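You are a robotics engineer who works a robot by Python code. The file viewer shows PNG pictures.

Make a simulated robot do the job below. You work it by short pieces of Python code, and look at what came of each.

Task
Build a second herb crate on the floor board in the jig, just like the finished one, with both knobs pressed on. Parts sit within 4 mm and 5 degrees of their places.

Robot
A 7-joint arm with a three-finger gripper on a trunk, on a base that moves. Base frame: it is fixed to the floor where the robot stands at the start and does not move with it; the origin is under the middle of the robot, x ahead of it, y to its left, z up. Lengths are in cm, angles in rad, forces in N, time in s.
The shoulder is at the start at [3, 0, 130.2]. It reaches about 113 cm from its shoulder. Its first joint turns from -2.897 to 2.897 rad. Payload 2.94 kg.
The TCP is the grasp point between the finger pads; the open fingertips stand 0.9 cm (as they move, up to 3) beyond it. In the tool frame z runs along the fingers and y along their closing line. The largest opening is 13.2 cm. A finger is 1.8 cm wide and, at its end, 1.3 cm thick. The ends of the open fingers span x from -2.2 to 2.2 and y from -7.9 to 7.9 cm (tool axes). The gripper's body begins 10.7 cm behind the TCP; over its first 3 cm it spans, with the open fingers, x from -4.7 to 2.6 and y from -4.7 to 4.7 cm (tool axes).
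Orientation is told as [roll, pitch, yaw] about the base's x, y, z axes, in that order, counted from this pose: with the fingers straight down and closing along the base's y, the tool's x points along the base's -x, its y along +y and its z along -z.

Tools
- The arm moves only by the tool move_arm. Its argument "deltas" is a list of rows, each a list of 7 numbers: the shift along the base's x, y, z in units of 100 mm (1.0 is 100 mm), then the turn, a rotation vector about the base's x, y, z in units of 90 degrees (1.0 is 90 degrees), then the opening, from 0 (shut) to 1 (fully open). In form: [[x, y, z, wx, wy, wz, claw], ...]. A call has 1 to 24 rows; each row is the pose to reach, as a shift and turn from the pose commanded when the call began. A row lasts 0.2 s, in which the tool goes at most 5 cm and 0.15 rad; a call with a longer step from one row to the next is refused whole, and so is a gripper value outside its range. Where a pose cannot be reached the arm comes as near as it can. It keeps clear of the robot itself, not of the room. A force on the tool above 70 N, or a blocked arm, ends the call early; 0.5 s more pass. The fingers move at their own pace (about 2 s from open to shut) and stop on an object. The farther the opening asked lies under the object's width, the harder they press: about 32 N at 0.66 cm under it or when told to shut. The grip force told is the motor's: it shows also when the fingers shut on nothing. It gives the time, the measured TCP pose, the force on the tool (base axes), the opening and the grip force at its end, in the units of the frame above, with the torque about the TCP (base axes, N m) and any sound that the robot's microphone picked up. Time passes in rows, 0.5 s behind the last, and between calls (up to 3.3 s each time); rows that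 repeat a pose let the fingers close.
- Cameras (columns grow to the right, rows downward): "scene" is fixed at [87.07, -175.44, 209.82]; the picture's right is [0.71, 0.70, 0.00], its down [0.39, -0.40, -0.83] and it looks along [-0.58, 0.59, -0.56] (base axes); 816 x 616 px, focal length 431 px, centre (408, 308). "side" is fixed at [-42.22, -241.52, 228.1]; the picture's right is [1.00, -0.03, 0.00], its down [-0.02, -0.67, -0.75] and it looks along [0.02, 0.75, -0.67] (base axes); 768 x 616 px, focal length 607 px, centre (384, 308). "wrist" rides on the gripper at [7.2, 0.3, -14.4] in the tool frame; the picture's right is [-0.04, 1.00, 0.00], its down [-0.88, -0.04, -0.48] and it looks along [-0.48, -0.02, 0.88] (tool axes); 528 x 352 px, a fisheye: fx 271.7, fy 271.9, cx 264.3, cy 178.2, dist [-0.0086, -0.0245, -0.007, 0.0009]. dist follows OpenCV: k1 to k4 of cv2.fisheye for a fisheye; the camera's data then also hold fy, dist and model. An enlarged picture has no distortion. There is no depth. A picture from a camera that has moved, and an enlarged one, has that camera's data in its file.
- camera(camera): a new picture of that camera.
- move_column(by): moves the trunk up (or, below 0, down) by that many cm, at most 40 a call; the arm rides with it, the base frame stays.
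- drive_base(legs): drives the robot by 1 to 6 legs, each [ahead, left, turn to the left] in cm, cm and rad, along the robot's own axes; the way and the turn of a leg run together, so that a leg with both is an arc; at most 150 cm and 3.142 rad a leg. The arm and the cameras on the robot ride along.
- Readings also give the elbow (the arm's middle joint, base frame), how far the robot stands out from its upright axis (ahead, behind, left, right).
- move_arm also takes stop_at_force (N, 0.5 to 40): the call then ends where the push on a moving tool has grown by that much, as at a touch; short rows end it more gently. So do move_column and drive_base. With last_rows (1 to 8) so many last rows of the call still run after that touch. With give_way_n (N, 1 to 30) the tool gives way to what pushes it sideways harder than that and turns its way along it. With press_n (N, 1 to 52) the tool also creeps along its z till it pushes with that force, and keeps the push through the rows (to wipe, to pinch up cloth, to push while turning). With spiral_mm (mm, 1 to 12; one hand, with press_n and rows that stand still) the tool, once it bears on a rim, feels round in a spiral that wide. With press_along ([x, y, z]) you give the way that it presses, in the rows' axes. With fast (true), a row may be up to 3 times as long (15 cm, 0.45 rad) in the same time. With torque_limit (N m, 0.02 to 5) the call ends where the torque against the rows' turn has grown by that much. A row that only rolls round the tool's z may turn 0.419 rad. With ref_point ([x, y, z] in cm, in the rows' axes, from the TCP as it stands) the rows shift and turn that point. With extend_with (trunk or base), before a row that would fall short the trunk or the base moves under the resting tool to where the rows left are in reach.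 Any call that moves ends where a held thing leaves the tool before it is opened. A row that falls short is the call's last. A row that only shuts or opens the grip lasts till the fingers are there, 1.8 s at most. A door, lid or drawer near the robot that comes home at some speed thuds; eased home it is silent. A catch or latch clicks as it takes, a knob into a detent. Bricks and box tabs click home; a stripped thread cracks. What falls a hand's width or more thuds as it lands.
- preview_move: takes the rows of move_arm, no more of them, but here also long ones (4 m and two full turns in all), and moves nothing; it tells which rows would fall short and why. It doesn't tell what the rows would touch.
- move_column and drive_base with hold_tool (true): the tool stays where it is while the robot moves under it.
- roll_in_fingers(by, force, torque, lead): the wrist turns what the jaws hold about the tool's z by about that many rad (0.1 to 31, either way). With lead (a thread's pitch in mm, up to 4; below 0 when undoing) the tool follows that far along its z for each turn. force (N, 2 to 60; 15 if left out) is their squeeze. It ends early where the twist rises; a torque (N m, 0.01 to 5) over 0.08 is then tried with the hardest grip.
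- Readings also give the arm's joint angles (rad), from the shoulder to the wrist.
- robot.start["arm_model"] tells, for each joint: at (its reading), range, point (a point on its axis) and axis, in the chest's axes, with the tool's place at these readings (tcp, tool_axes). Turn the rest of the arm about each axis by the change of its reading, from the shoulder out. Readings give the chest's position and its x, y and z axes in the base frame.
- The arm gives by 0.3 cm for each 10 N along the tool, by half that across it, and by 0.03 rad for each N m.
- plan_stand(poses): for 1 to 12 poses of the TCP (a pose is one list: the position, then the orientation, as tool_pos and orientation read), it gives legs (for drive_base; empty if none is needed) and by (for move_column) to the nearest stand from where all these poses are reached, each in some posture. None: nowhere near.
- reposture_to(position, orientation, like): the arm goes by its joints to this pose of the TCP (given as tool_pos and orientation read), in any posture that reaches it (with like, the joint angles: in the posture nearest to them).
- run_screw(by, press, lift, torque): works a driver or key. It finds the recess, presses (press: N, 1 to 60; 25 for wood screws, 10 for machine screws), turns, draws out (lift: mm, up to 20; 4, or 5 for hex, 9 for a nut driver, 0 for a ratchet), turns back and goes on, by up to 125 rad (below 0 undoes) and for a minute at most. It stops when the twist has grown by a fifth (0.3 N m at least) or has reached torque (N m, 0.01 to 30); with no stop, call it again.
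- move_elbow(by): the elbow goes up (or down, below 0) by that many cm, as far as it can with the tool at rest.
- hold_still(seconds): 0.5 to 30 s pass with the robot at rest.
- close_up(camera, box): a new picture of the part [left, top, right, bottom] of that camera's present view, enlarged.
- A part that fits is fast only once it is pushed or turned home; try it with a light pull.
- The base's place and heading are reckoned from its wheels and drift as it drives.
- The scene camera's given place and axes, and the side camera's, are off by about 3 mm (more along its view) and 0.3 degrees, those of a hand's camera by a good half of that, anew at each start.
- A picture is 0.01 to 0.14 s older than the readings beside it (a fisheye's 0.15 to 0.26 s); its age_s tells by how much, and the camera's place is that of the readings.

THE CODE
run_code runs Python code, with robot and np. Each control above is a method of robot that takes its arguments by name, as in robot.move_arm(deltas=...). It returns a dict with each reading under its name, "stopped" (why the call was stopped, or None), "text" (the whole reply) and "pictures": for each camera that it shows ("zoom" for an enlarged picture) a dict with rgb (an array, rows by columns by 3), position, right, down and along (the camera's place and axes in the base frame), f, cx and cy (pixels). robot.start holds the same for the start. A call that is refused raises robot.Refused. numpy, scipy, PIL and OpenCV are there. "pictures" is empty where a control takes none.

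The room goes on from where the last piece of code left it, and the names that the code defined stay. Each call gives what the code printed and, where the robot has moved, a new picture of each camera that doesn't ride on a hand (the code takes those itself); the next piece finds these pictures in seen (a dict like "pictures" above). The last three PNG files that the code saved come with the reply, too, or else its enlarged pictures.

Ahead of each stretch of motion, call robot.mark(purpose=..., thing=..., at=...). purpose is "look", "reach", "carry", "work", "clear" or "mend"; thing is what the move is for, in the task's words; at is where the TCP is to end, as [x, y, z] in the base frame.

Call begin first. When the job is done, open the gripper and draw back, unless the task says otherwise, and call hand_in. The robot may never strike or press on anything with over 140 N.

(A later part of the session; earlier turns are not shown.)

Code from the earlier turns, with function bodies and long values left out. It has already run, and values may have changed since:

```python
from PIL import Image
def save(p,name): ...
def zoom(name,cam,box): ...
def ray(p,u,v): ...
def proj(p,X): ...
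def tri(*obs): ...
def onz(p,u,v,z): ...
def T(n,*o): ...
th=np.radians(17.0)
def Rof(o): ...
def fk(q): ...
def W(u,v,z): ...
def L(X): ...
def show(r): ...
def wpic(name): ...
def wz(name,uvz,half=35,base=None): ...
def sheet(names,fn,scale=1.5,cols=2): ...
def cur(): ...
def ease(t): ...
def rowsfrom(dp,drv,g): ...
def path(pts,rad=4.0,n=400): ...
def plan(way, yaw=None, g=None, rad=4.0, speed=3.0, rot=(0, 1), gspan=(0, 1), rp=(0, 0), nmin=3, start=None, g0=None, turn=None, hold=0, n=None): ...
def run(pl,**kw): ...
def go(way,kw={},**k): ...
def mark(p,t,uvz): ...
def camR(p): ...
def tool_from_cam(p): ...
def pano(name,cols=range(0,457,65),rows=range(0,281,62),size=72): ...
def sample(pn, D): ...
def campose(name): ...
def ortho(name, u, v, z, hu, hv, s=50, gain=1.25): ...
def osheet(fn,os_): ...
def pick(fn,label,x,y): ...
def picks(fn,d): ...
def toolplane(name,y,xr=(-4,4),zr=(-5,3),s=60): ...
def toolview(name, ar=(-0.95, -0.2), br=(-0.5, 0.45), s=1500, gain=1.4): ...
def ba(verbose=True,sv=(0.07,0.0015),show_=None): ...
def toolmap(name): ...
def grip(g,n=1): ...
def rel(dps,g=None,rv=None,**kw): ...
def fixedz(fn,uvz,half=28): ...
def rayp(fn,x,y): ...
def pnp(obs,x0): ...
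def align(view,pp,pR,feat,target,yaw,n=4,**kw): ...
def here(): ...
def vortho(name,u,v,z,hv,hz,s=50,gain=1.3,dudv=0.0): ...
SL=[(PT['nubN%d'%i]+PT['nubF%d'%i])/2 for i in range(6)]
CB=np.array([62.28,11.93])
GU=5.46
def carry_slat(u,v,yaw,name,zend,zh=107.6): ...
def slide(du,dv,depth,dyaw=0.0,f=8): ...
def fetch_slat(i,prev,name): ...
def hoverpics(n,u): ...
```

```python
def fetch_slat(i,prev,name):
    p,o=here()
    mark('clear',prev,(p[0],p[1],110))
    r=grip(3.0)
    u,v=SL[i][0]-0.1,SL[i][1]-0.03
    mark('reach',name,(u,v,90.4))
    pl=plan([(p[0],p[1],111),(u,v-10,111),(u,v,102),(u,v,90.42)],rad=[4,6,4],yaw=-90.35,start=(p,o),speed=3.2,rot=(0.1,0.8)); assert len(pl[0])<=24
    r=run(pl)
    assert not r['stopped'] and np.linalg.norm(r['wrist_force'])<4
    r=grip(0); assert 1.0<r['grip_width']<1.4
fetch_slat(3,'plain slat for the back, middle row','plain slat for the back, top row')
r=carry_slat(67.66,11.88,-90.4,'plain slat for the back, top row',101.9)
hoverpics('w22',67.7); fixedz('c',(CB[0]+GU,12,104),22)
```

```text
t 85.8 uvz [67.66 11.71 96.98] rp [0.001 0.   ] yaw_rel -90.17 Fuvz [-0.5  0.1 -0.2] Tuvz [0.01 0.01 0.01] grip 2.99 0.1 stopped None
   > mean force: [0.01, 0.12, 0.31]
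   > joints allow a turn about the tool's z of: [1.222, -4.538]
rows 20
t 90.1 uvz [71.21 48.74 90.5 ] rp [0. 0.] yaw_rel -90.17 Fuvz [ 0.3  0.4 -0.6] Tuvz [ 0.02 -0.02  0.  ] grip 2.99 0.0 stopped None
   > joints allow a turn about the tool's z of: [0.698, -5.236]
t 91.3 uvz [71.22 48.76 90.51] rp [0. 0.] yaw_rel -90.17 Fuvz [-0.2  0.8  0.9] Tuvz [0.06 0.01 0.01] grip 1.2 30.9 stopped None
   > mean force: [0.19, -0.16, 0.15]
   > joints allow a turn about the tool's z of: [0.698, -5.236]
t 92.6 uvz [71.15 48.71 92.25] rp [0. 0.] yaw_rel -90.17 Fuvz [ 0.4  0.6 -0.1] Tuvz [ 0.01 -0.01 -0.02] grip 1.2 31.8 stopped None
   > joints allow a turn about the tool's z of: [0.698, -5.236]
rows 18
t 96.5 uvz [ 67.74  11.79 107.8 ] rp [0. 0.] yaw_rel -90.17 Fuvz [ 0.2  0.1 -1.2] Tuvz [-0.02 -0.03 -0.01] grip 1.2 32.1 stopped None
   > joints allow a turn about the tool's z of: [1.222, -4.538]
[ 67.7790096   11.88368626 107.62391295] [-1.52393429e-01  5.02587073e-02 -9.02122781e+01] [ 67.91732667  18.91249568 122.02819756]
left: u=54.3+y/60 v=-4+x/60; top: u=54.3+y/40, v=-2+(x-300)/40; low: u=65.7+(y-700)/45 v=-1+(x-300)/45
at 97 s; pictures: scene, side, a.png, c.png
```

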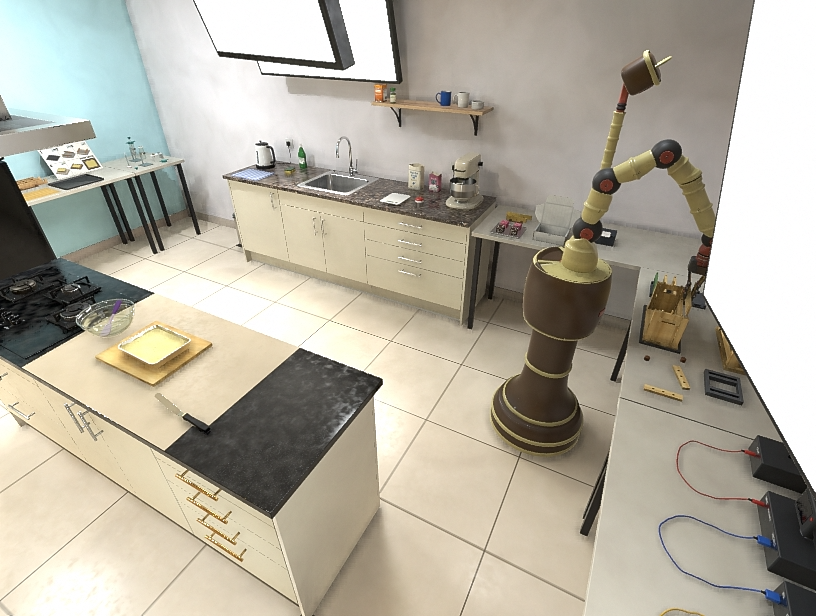

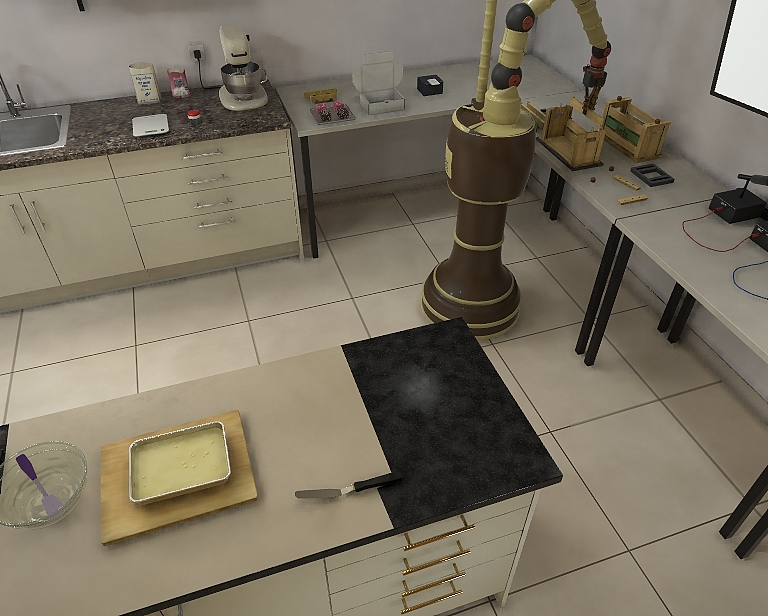

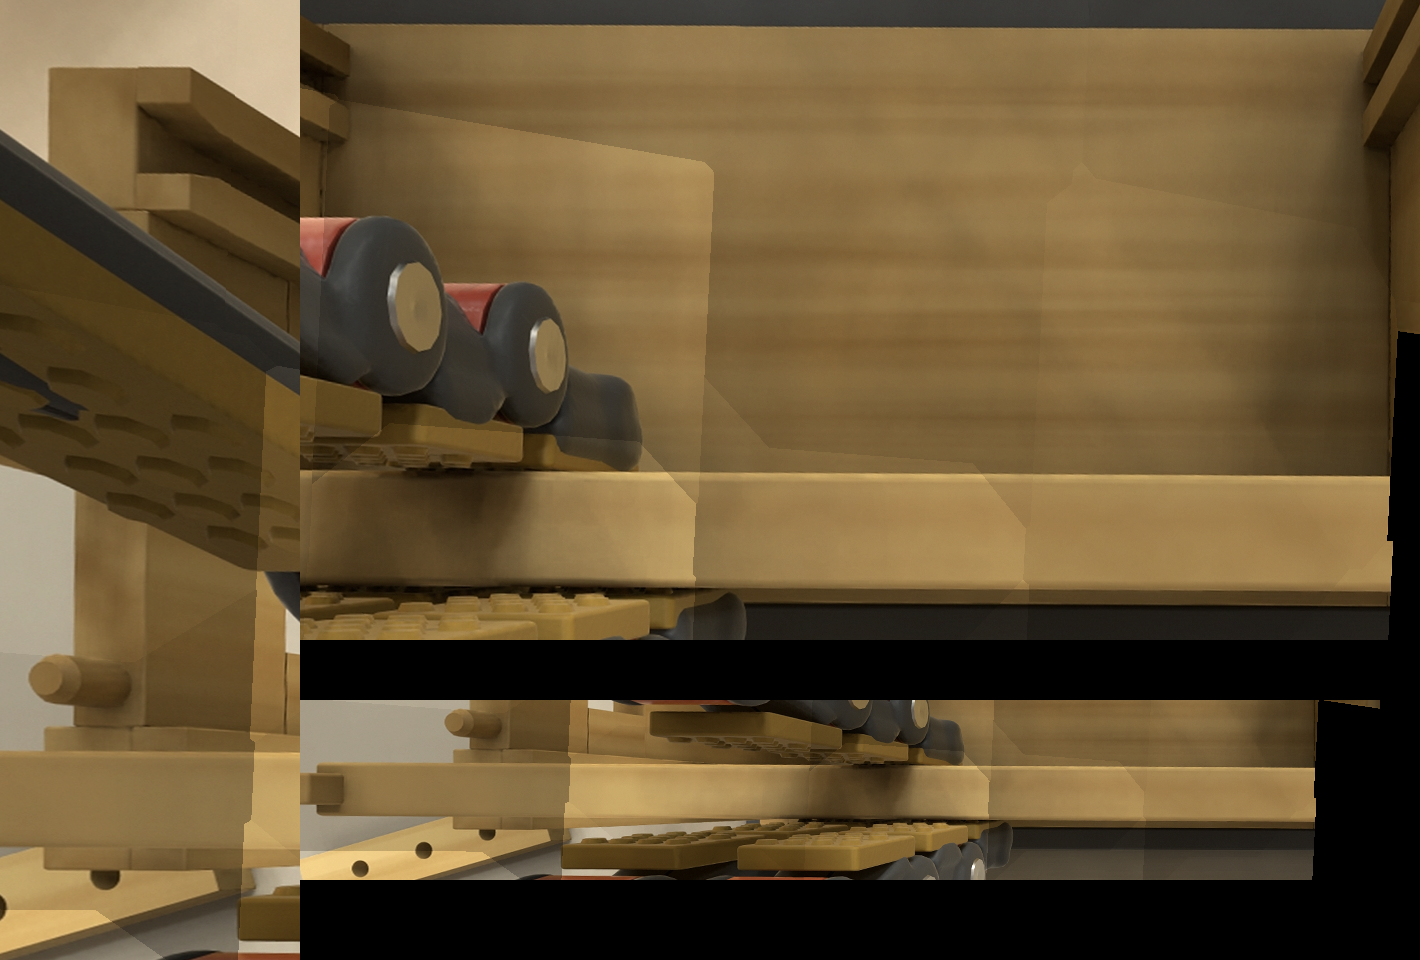

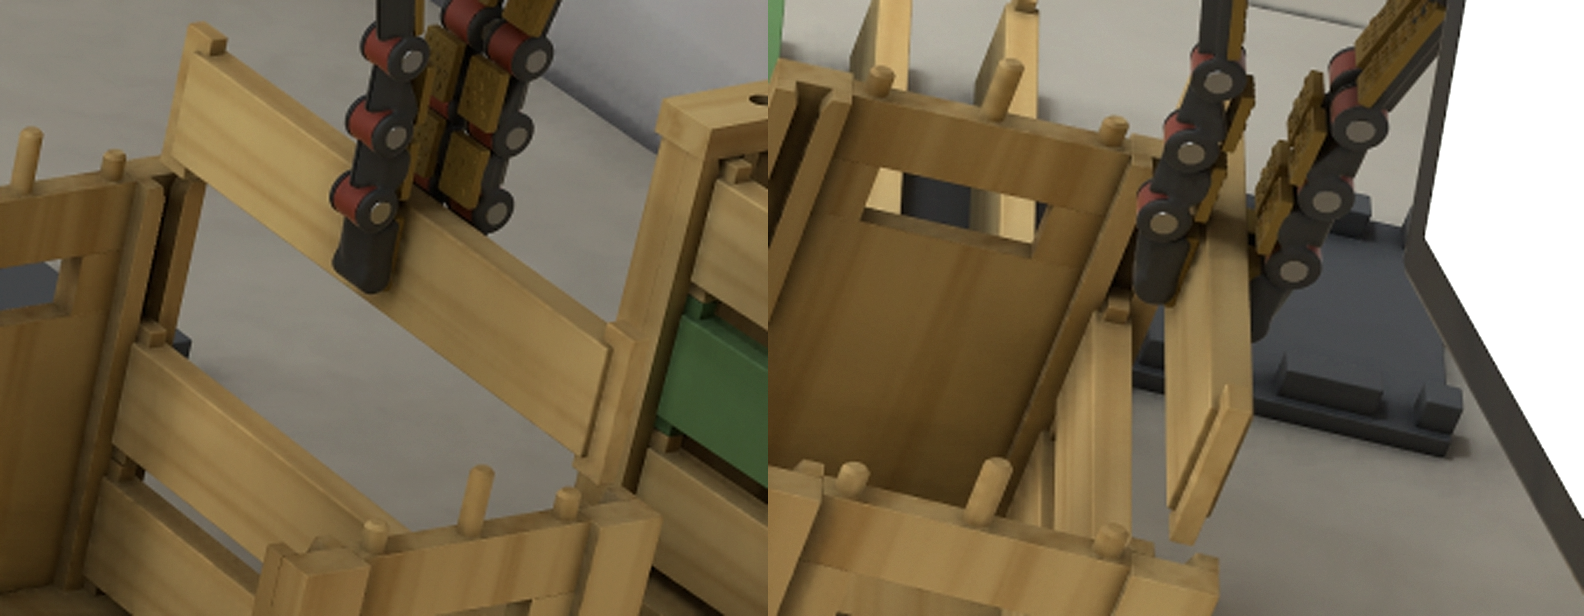

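```python
r=slide(-0.05,0.02,107.65-101.95,dyaw=-0.08)
fixedz('b',(CB[0]+GU,12,99),30)
assert abs(r['tool_pos'][2]-101.95)<0.3
fetch_slat(2,'plain slat for the back, top row','plain slat for the front, bottom row')
r=carry_slat(67.66-2*GU,11.96,-90.4,'plain slat for the front, bottom row',92.0)
hoverpics('w23',56.8); fixedz('c',(CB[0]-GU,12,104),22)
```

```text
t 100.3 uvz [ 67.69  11.92 102.07] rp [-0.004  0.   ] yaw_rel -90.68 Fuvz [-0.7 -0.1 -0.2] Tuvz [ 0.03 -0.03  0.09] grip 1.2 32.1 stopped stopped in row 11: the force on the tool changed by as much as was asked; the commanded pose now lies on the row's line, as far along as the tool got
   > joints allow a turn about the tool's z of: [1.222, -4.538]
   > stopped in row 11: the force on the tool changed by as much as was asked; the commanded pose now lies on the row's line, as far along as the tool got
t 101.2 uvz [ 67.52  11.79 101.93] rp [0.002 0.   ] yaw_rel -90.51 Fuvz [-0.   0.3  0.5] Tuvz [-0.   -0.01 -0.03] grip 2.99 0.1 stopped None
   > mean force: [-0.03, 0.06, 0.25]
   > joints allow a turn about the tool's z of: [1.222, -4.538]
rows 19
t 105.5 uvz [66.78 48.78 90.36] rp [0.002 0.   ] yaw_rel -90.51 Fuvz [0.2 0.7 0.1] Tuvz [ 0.03  0.   -0.01] grip 2.99 0.1 stopped None
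   > joints allow a turn about the tool's z of: [0.698, -5.236]
t 106.4 uvz [66.82 48.8  90.35] rp [0. 0.] yaw_rel -90.05 Fuvz [ 0.8 -0.9 -0.1] Tuvz [-0.01 -0.03  0.01] grip 1.2 28.1 stopped None
   > mean force: [-0.41, -0.17, 0.18]
   > joints allow a turn about the tool's z of: [0.698, -5.236]
t 107.6 uvz [66.85 48.65 92.14] rp [0. 0.] yaw_rel -90.11 Fuvz [-0.  -0.1 -0.6] Tuvz [0.03 0.   0.  ] grip 1.2 31.4 stopped None
   > joints allow a turn about the tool's z of: [0.698, -5.236]
rows 18
t 111.6 uvz [ 56.73  11.89 107.68] rp [ 0.008 -0.004] yaw_rel -90.57 Fuvz [ 0.9 -0.7 -0.7] Tuvz [0.02 0.02 0.01] grip 1.2 31.9 stopped None
   > joints allow a turn about the tool's z of: [1.222, -4.712]
[ 56.75913406  11.97980059 107.6466699 ] [  0.28395496  -0.14458839 -90.66541452] [ 56.84422878  19.05764774 122.02701363]
left: u=54.3+y/60 v=-4+x/60; top: u=54.3+y/40, v=-2+(x-300)/40; low: u=54.8+(y-700)/45 v=-1+(x-300)/45
at 112 s; pictures: scene, side, b.png, a.png, c.png
```

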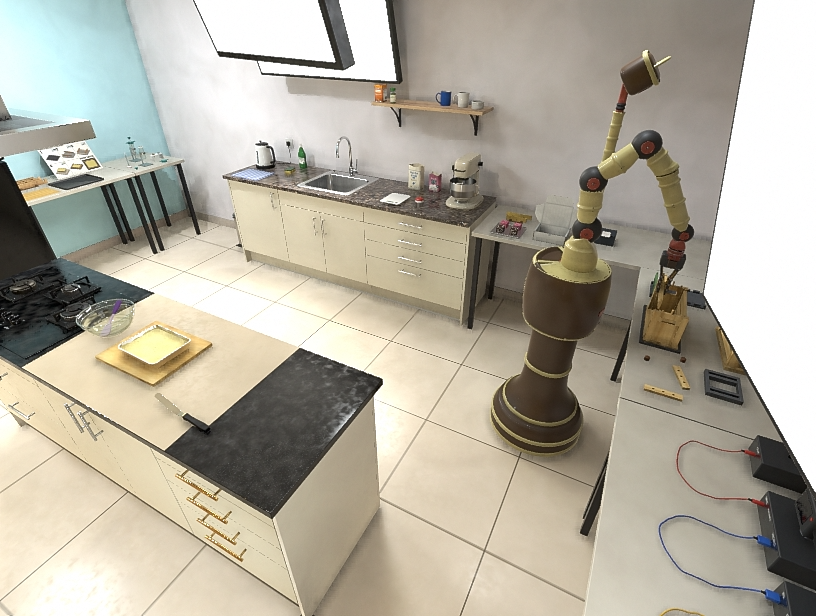

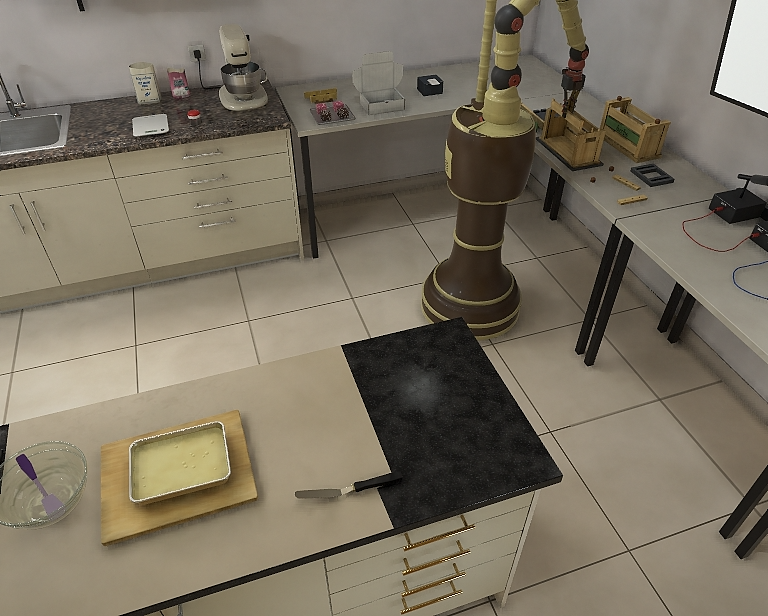

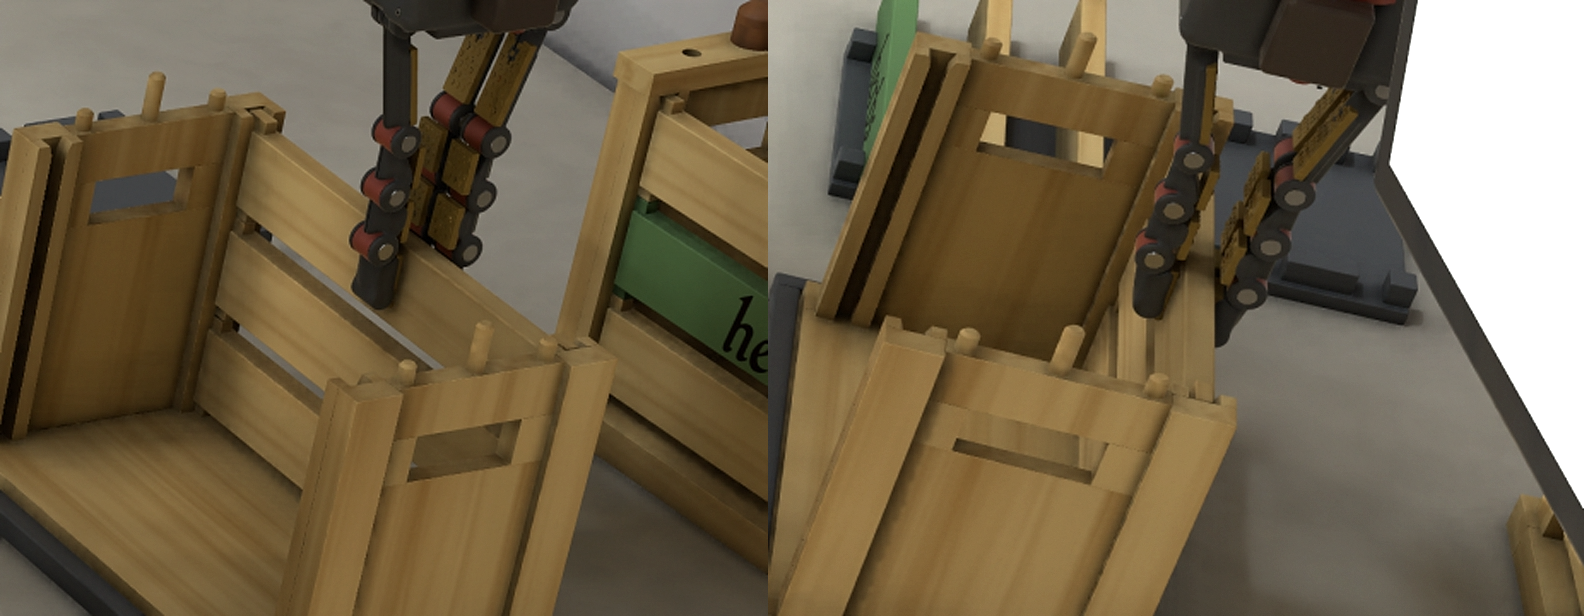

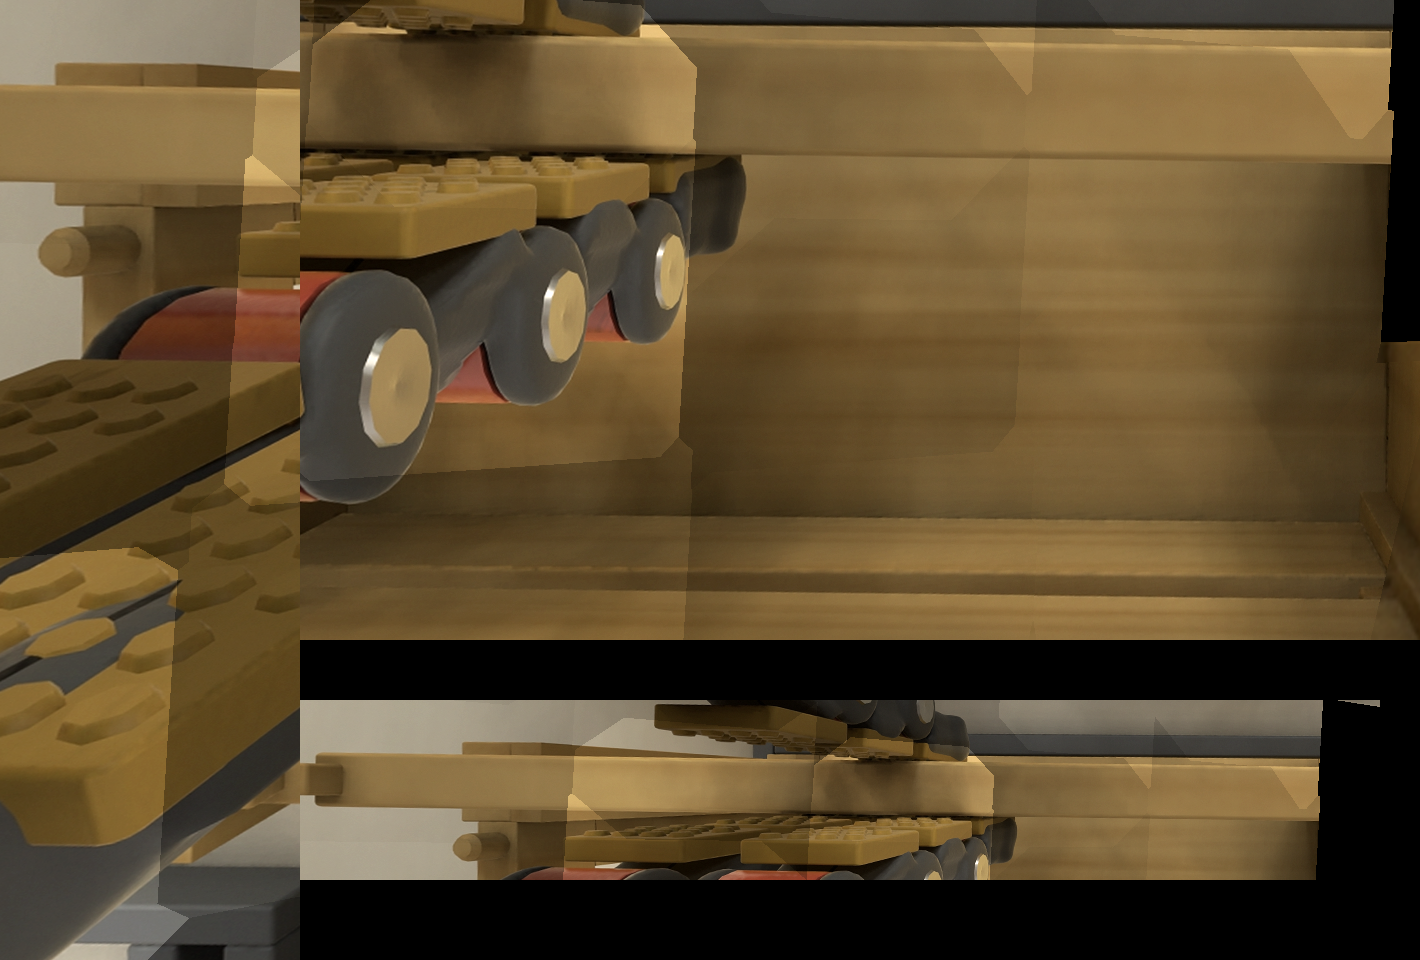

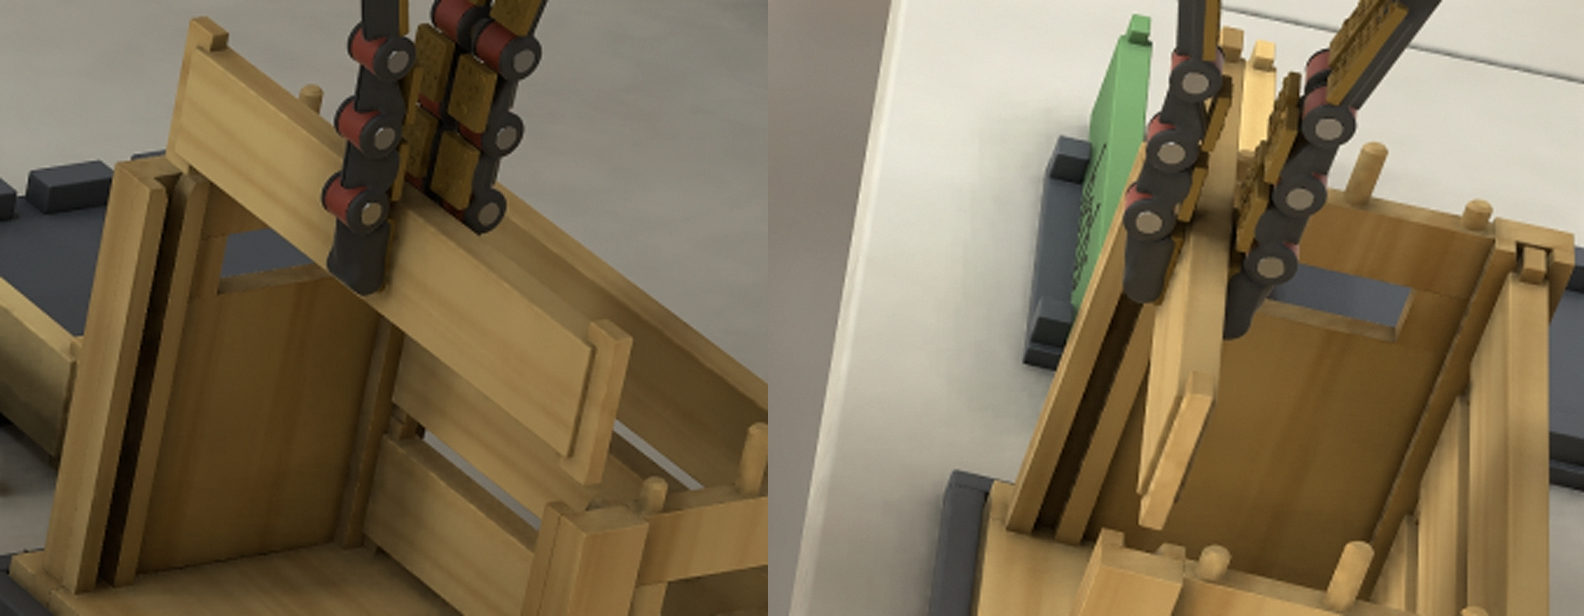

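```python
r=slide(-0.06,-0.05,107.65-91.92,dyaw=0.28)
fixedz('b',(CB[0]-GU,12,95),30)
assert abs(r['tool_pos'][2]-91.95)<0.3
fetch_slat(0,'plain slat for the front, bottom row','green herbs slat')
r=carry_slat(56.72,11.94,-90.35,'green herbs slat',97.0)
hoverpics('w24',56.8); fixedz('c',(CB[0]-GU,12,104),22)
```

```text
t 119.3 uvz [56.67 11.98 91.96] rp [ 0.005 -0.004] yaw_rel -90.51 Fuvz [ 0.3  0.3 -0.1] Tuvz [-0.03  0.04  0.03] grip 1.2 31.8 stopped stopped in row 21: the force on the tool changed by as much as was asked; the commanded pose now lies on the row's line, as far along as the tool got
   > joints allow a turn about the tool's z of: [1.222, -4.712]
   > stopped in row 21: the force on the tool changed by as much as was asked; the commanded pose now lies on the row's line, as far along as the tool got
t 120.3 uvz [56.62 11.95 91.95] rp [ 0.003 -0.004] yaw_rel -90.51 Fuvz [-0.2 -0.3  0.6] Tuvz [ 0.02 -0.02  0.01] grip 3.01 0.0 stopped None
   > mean force: [-0.03, 0.0, 0.12]
   > joints allow a turn about the tool's z of: [1.222, -4.712]
rows 22
t 125.2 uvz [57.75 48.6  90.42] rp [ 0.001 -0.001] yaw_rel -89.99 Fuvz [-0.4  0.3  0.2] Tuvz [ 0.02 -0.03  0.01] grip 3.01 0.0 stopped None
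   > joints allow a turn about the tool's z of: [0.524, -5.411]
t 126.3 uvz [57.81 48.53 90.47] rp [-0.003 -0.003] yaw_rel -89.94 Fuvz [-2.1  0.1 -0.1] Tuvz [-0.02  0.08 -0.02] grip 1.19 31.4 stopped None
   > mean force: [-0.85, 0.07, 0.06]
   > joints allow a turn about the tool's z of: [0.524, -5.411]
t 127.5 uvz [57.83 48.79 92.37] rp [ 0.003 -0.002] yaw_rel -89.94 Fuvz [ 0.8 -0.7  0.5] Tuvz [ 0.   -0.03  0.02] grip 1.19 31.8 stopped None
   > joints allow a turn about the tool's z of: [0.524, -5.411]
rows 18
t 131.4 uvz [ 56.5   11.87 107.55] rp [-0.005  0.001] yaw_rel -90.45 Fuvz [-0.4  0.2 -0.9] Tuvz [ 0.    0.   -0.01] grip 1.19 31.6 stopped None
   > joints allow a turn about the tool's z of: [1.222, -4.712]
[ 56.3999294   12.05749175 107.53089549] [-2.61790402e-01  7.86919080e-02 -9.04950433e+01] [ 56.60053207  19.07932501 121.93853728]
left: u=54.3+y/60 v=-4+x/60; top: u=54.3+y/40, v=-2+(x-300)/40; low: u=54.8+(y-700)/45 v=-1+(x-300)/45
at 131 s; pictures: scene, side, b.png, a.png, c.png
```

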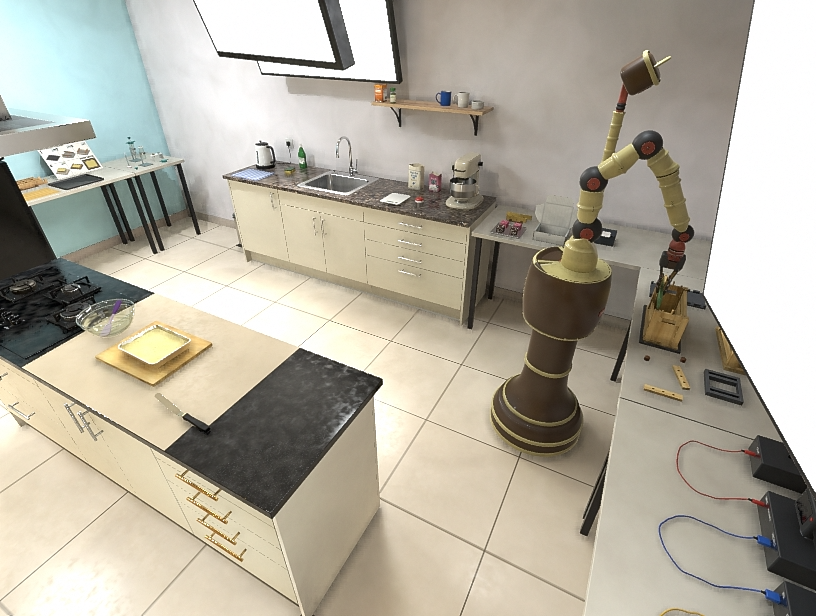

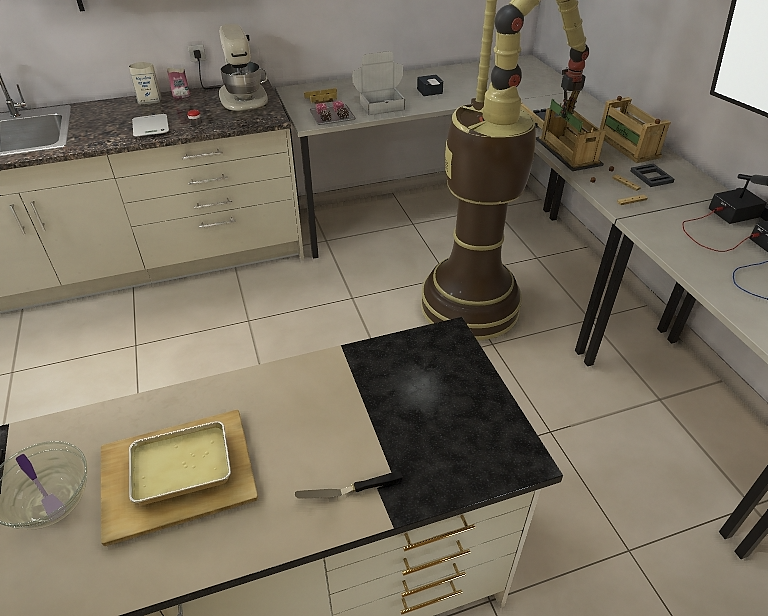

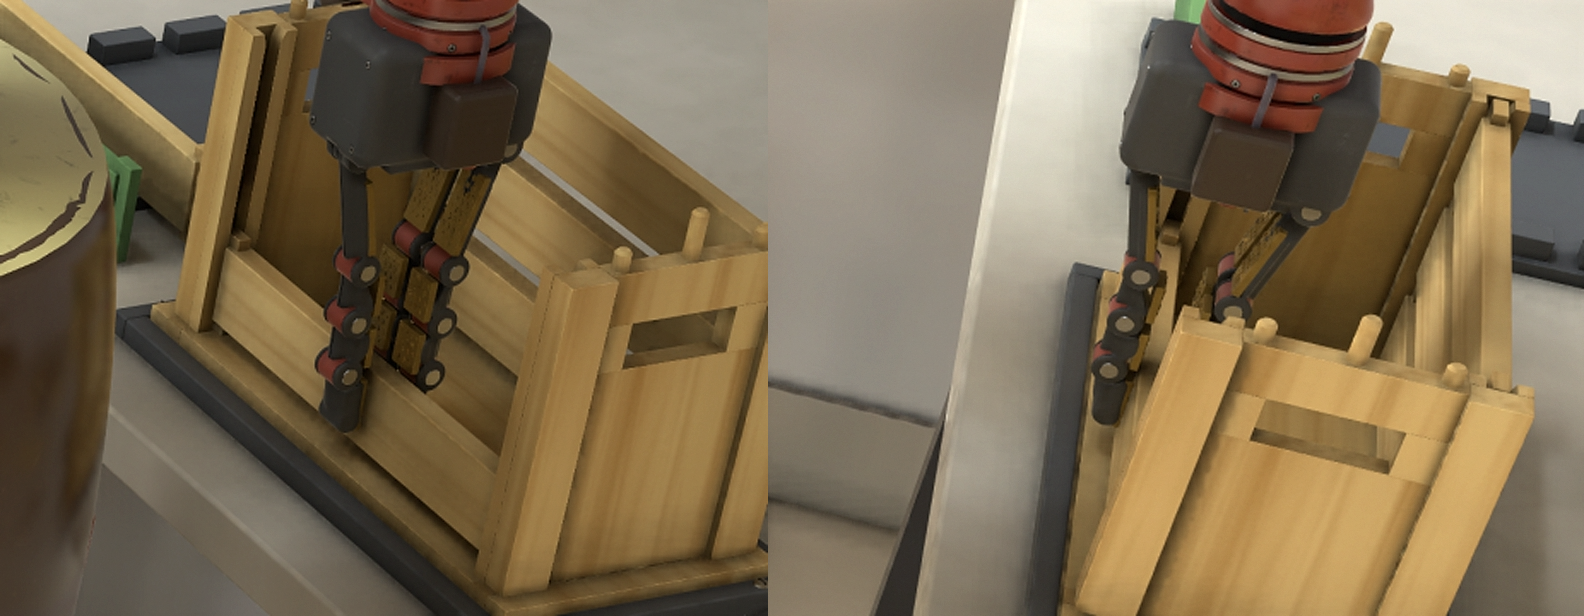

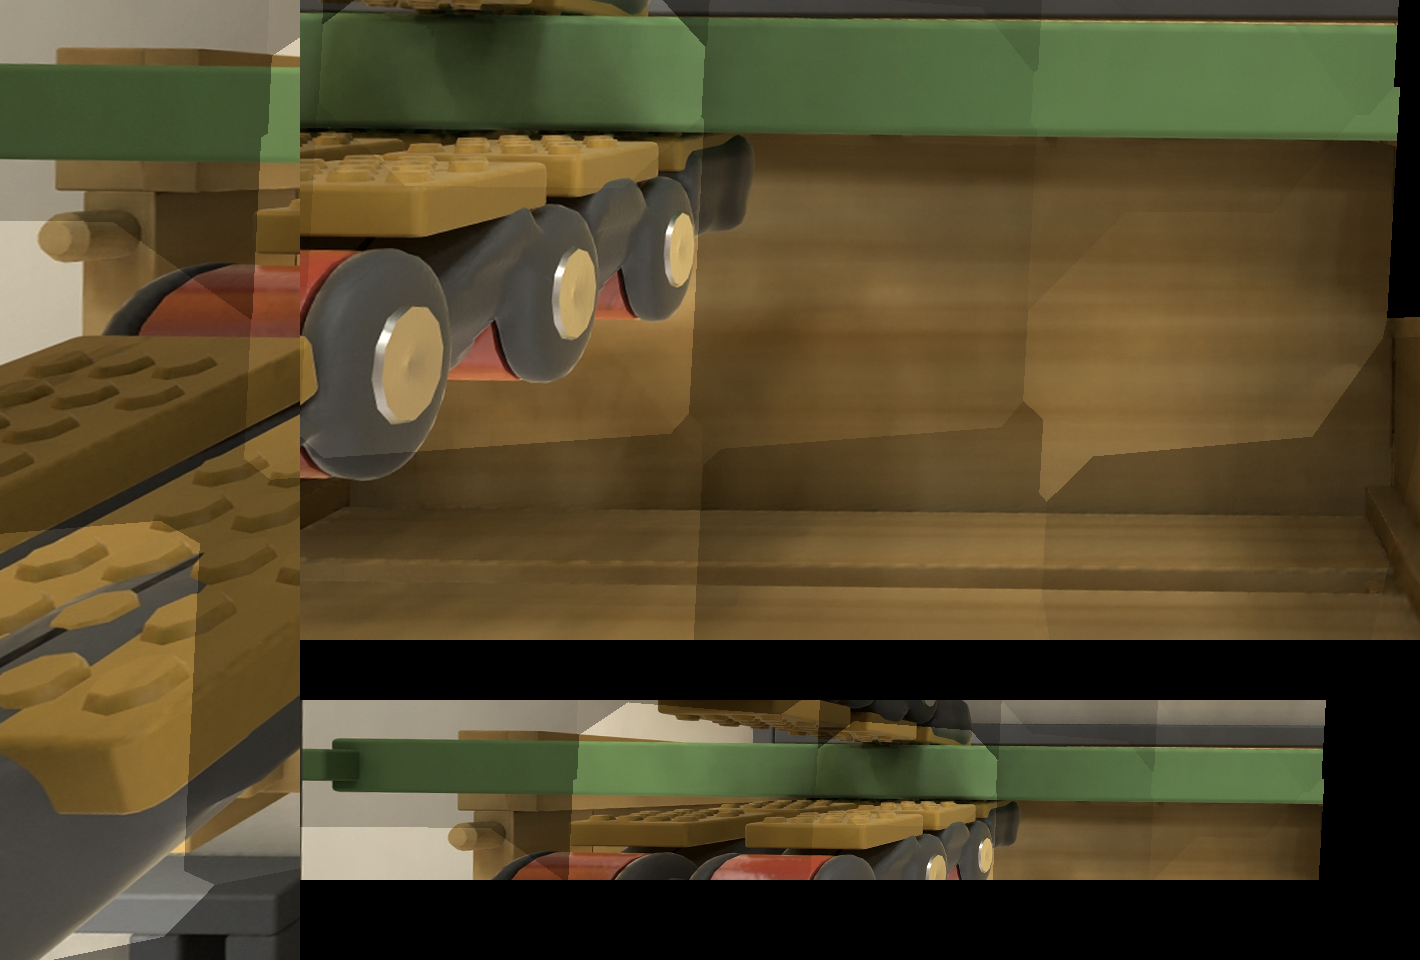

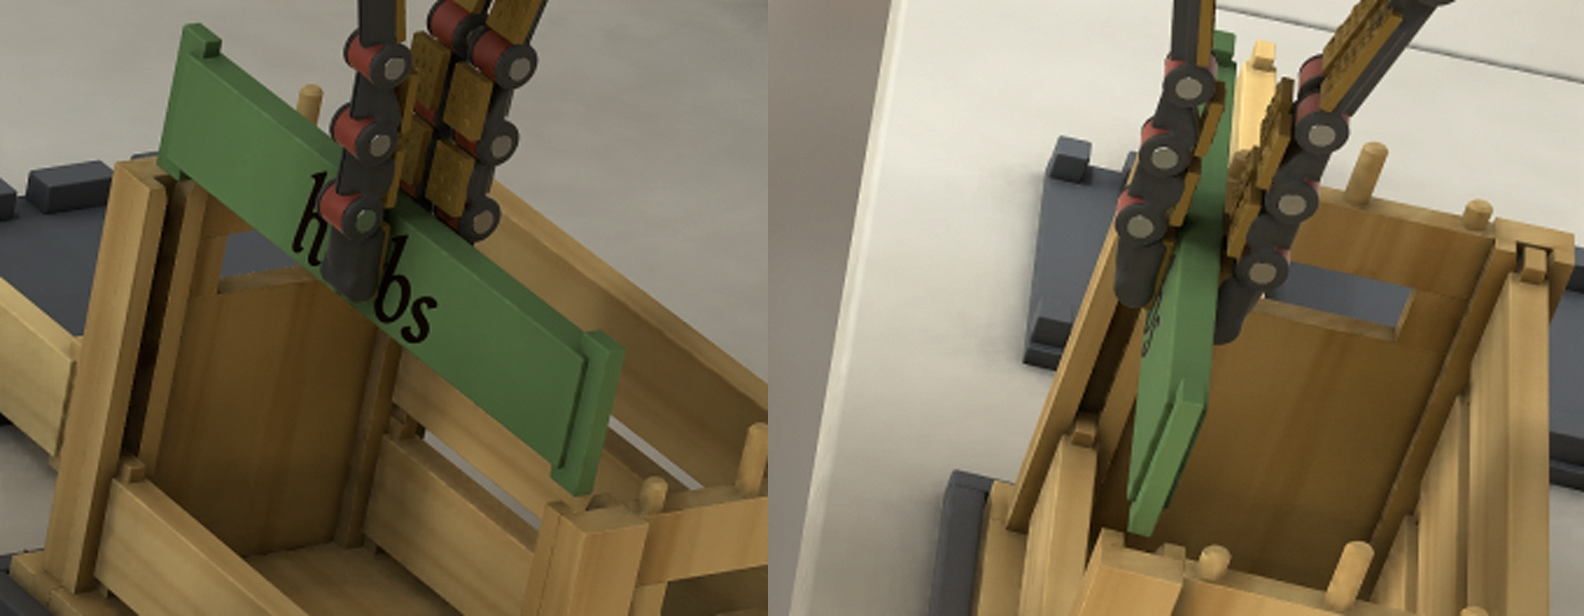

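```python
def slide(du,dv,depth,dyaw=0.0,f=8):
    zs=[0.03,0.2,0.45,0.8,1.2]+list(np.linspace(1.2,depth-0.8,max(2,int((depth-2)/1.0)+1))[1:])+[depth-0.4,depth-0.1,depth+0.2,depth+0.5]
    return rel([(du,dv,-z) for z in zs],rv=[np.radians([0,0,dyaw])]*len(zs),stop_at_force=f)
r=slide(0.03,-0.25,107.5-97.0,dyaw=0.25)
fixedz('b',(CB[0]-GU,12,97),30)
assert abs(r['tool_pos'][2]-97.0)<0.35
fetch_slat(1,'green herbs slat','plain slat for the front, top row')
r=carry_slat(56.72,11.88,-90.3,'plain slat for the front, top row',102.0,zh=107.7)
hoverpics('w25',56.8); fixedz('c',(CB[0]-GU,12,104),22)
```

```text
t 137.2 uvz [56.65 11.76 97.18] rp [-0.007 -0.001] yaw_rel -90.45 Fuvz [-0.2 -0.4  1.4] Tuvz [-0.36 -0.02  0.  ] grip 1.19 32.0 stopped stopped in row 17: the force on the tool changed by as much as was asked; the commanded pose now lies on the row's line, as far along as the tool got
   > joints allow a turn about the tool's z of: [1.222, -4.712]
   > stopped in row 17: the force on the tool changed by as much as was asked; the commanded pose now lies on the row's line, as far along as the tool got
t 138.2 uvz [56.6  11.61 96.93] rp [-0.007 -0.001] yaw_rel -90.45 Fuvz [-0.   0.3  0.4] Tuvz [0.04 0.03 0.01] grip 3.01 0.1 stopped None
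   > mean force: [-0.16, -0.21, 0.89]
   > joints allow a turn about the tool's z of: [1.222, -4.712]
rows 21
t 142.8 uvz [62.15 48.68 90.37] rp [-0.003  0.003] yaw_rel -90.11 Fuvz [ 0.   0.1 -1.1] Tuvz [ 0.    0.01 -0.01] grip 3.01 0.1 stopped None
   > joints allow a turn about the tool's z of: [0.524, -5.236]
t 144.0 uvz [62.18 48.72 90.37] rp [0.005 0.005] yaw_rel -90.17 Fuvz [0.1 0.5 0.2] Tuvz [ 0.   -0.02  0.02] grip 1.19 32.1 stopped None
   > mean force: [0.07, -0.06, 0.01]
   > joints allow a turn about the tool's z of: [0.524, -5.236]
t 145.3 uvz [62.31 48.56 92.  ] rp [0.005 0.005] yaw_rel -90.17 Fuvz [-0.7 -0.3 -0.7] Tuvz [-0.02  0.01 -0.01] grip 1.19 32.0 stopped None
   > joints allow a turn about the tool's z of: [0.524, -5.236]
rows 18
t 149.3 uvz [ 56.39  11.76 107.84] rp [-0.002 -0.001] yaw_rel -90.17 Fuvz [ 0.4 -1.3 -0.9] Tuvz [ 0.01  0.02 -0.02] grip 1.19 31.7 stopped None
   > joints allow a turn about the tool's z of: [1.222, -4.712]
[ 56.49187468  11.90685083 108.0005166 ] [-8.02734895e-02 -8.87963371e-02 -9.01941665e+01] [ 56.61037815  18.97081752 122.38828989]
left: u=54.3+y/60 v=-4+x/60; top: u=54.3+y/40, v=-2+(x-300)/40; low: u=54.8+(y-700)/45 v=-1+(x-300)/45
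at 149 s; pictures: scene, side, b.png, a.png, c.png
```

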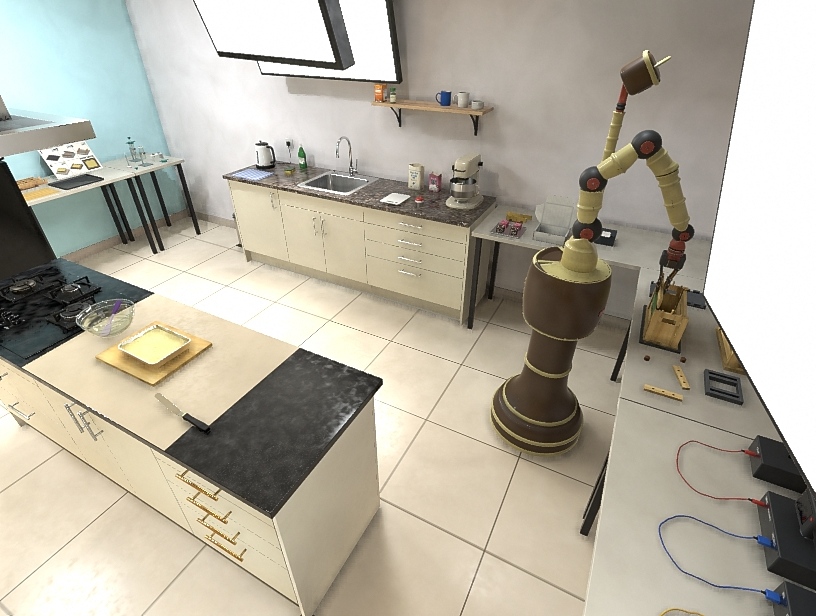

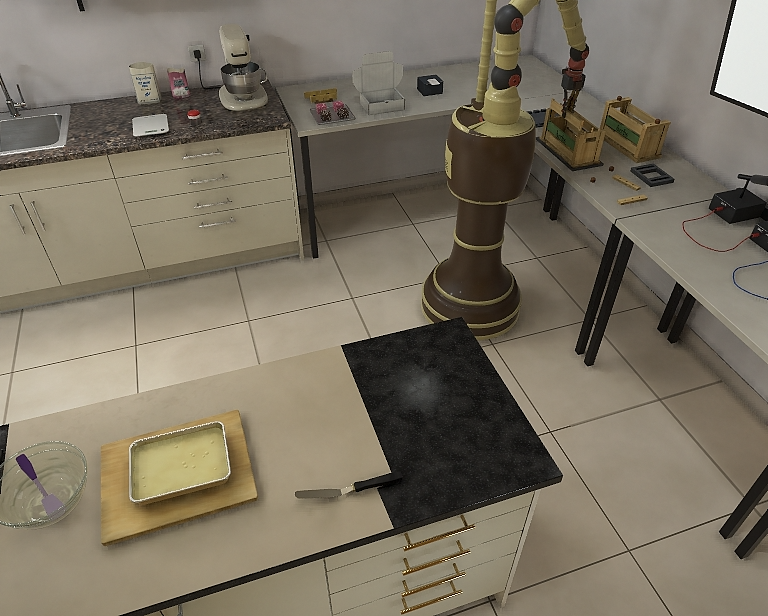

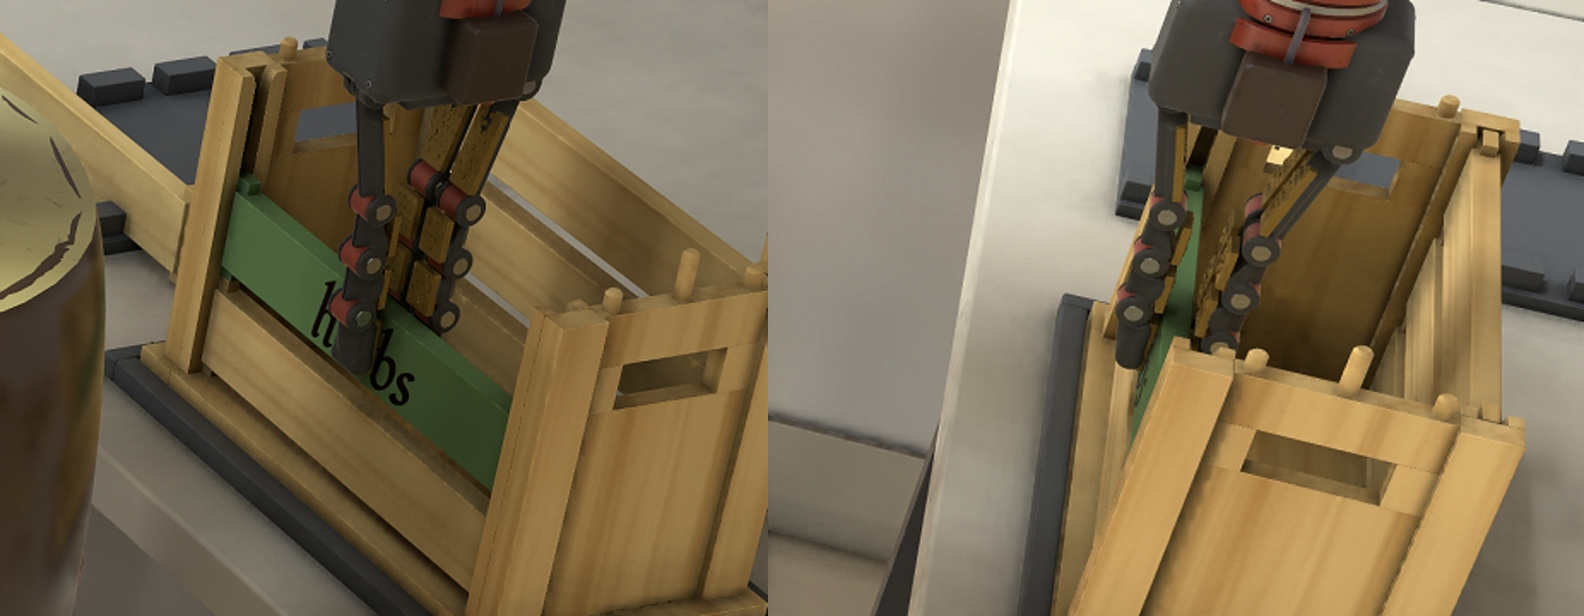

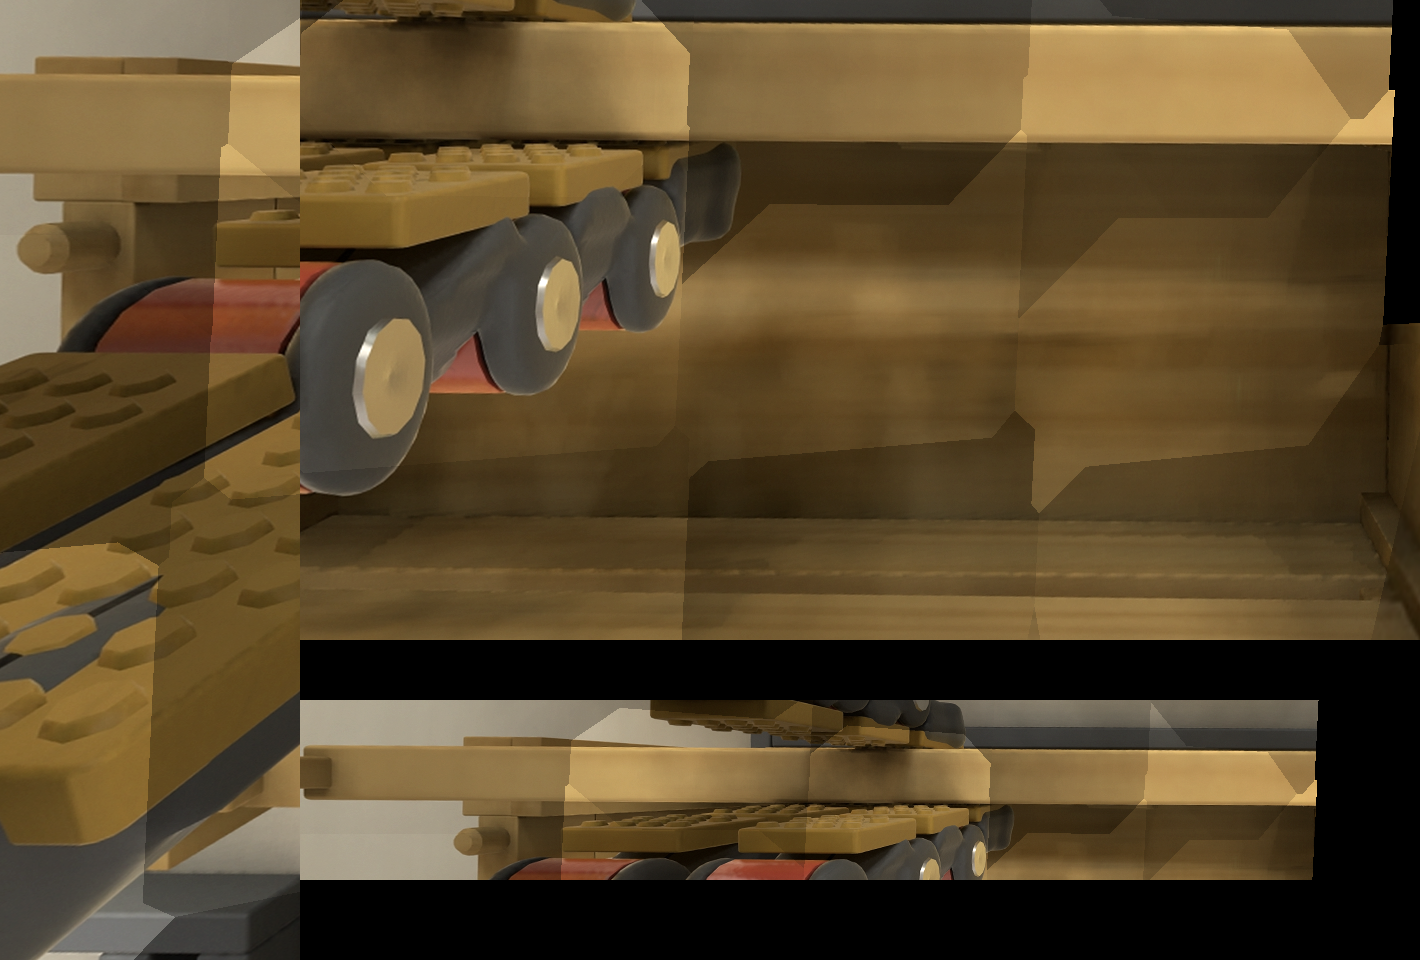

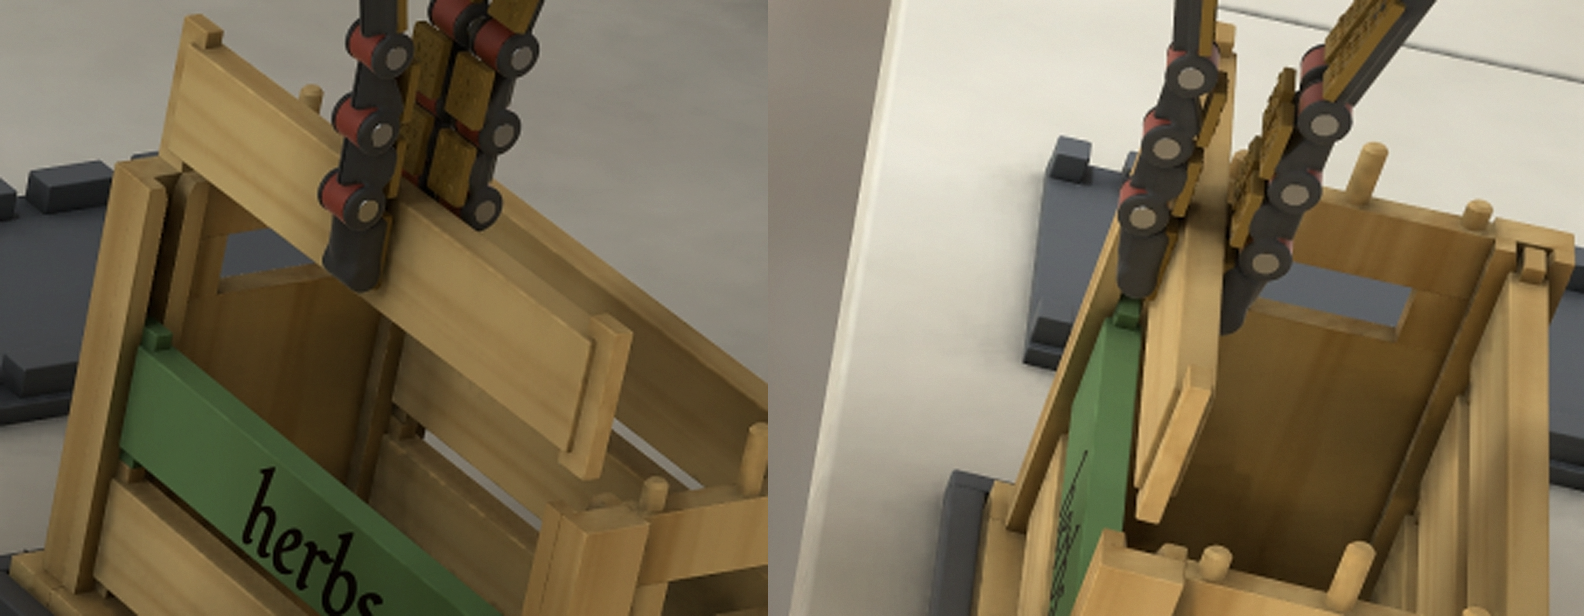

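```python
r=slide(0.10,0.0,107.87-101.9,dyaw=-0.05)
fixedz('b',(CB[0]-2,12,97),32)
osheet('a',[ortho('w14',65,-24,87.33,11,17,40)])
```

```text
t 153.3 uvz [ 56.76  11.82 101.76] rp [-0.004  0.005] yaw_rel -90.11 Fuvz [-0.6 -0.9 -0.8] Tuvz [0.03 0.   0.  ] grip 1.19 31.7 stopped stopped in row 12: the force on the tool changed by as much as was asked; the commanded pose now lies on the row's line, as far along as the tool got
   > joints allow a turn about the tool's z of: [1.222, -4.712]
   > stopped in row 12: the force on the tool changed by as much as was asked; the commanded pose now lies on the row's line, as far along as the tool got
at 153 s; pictures: scene, side, b.png, a.png
```

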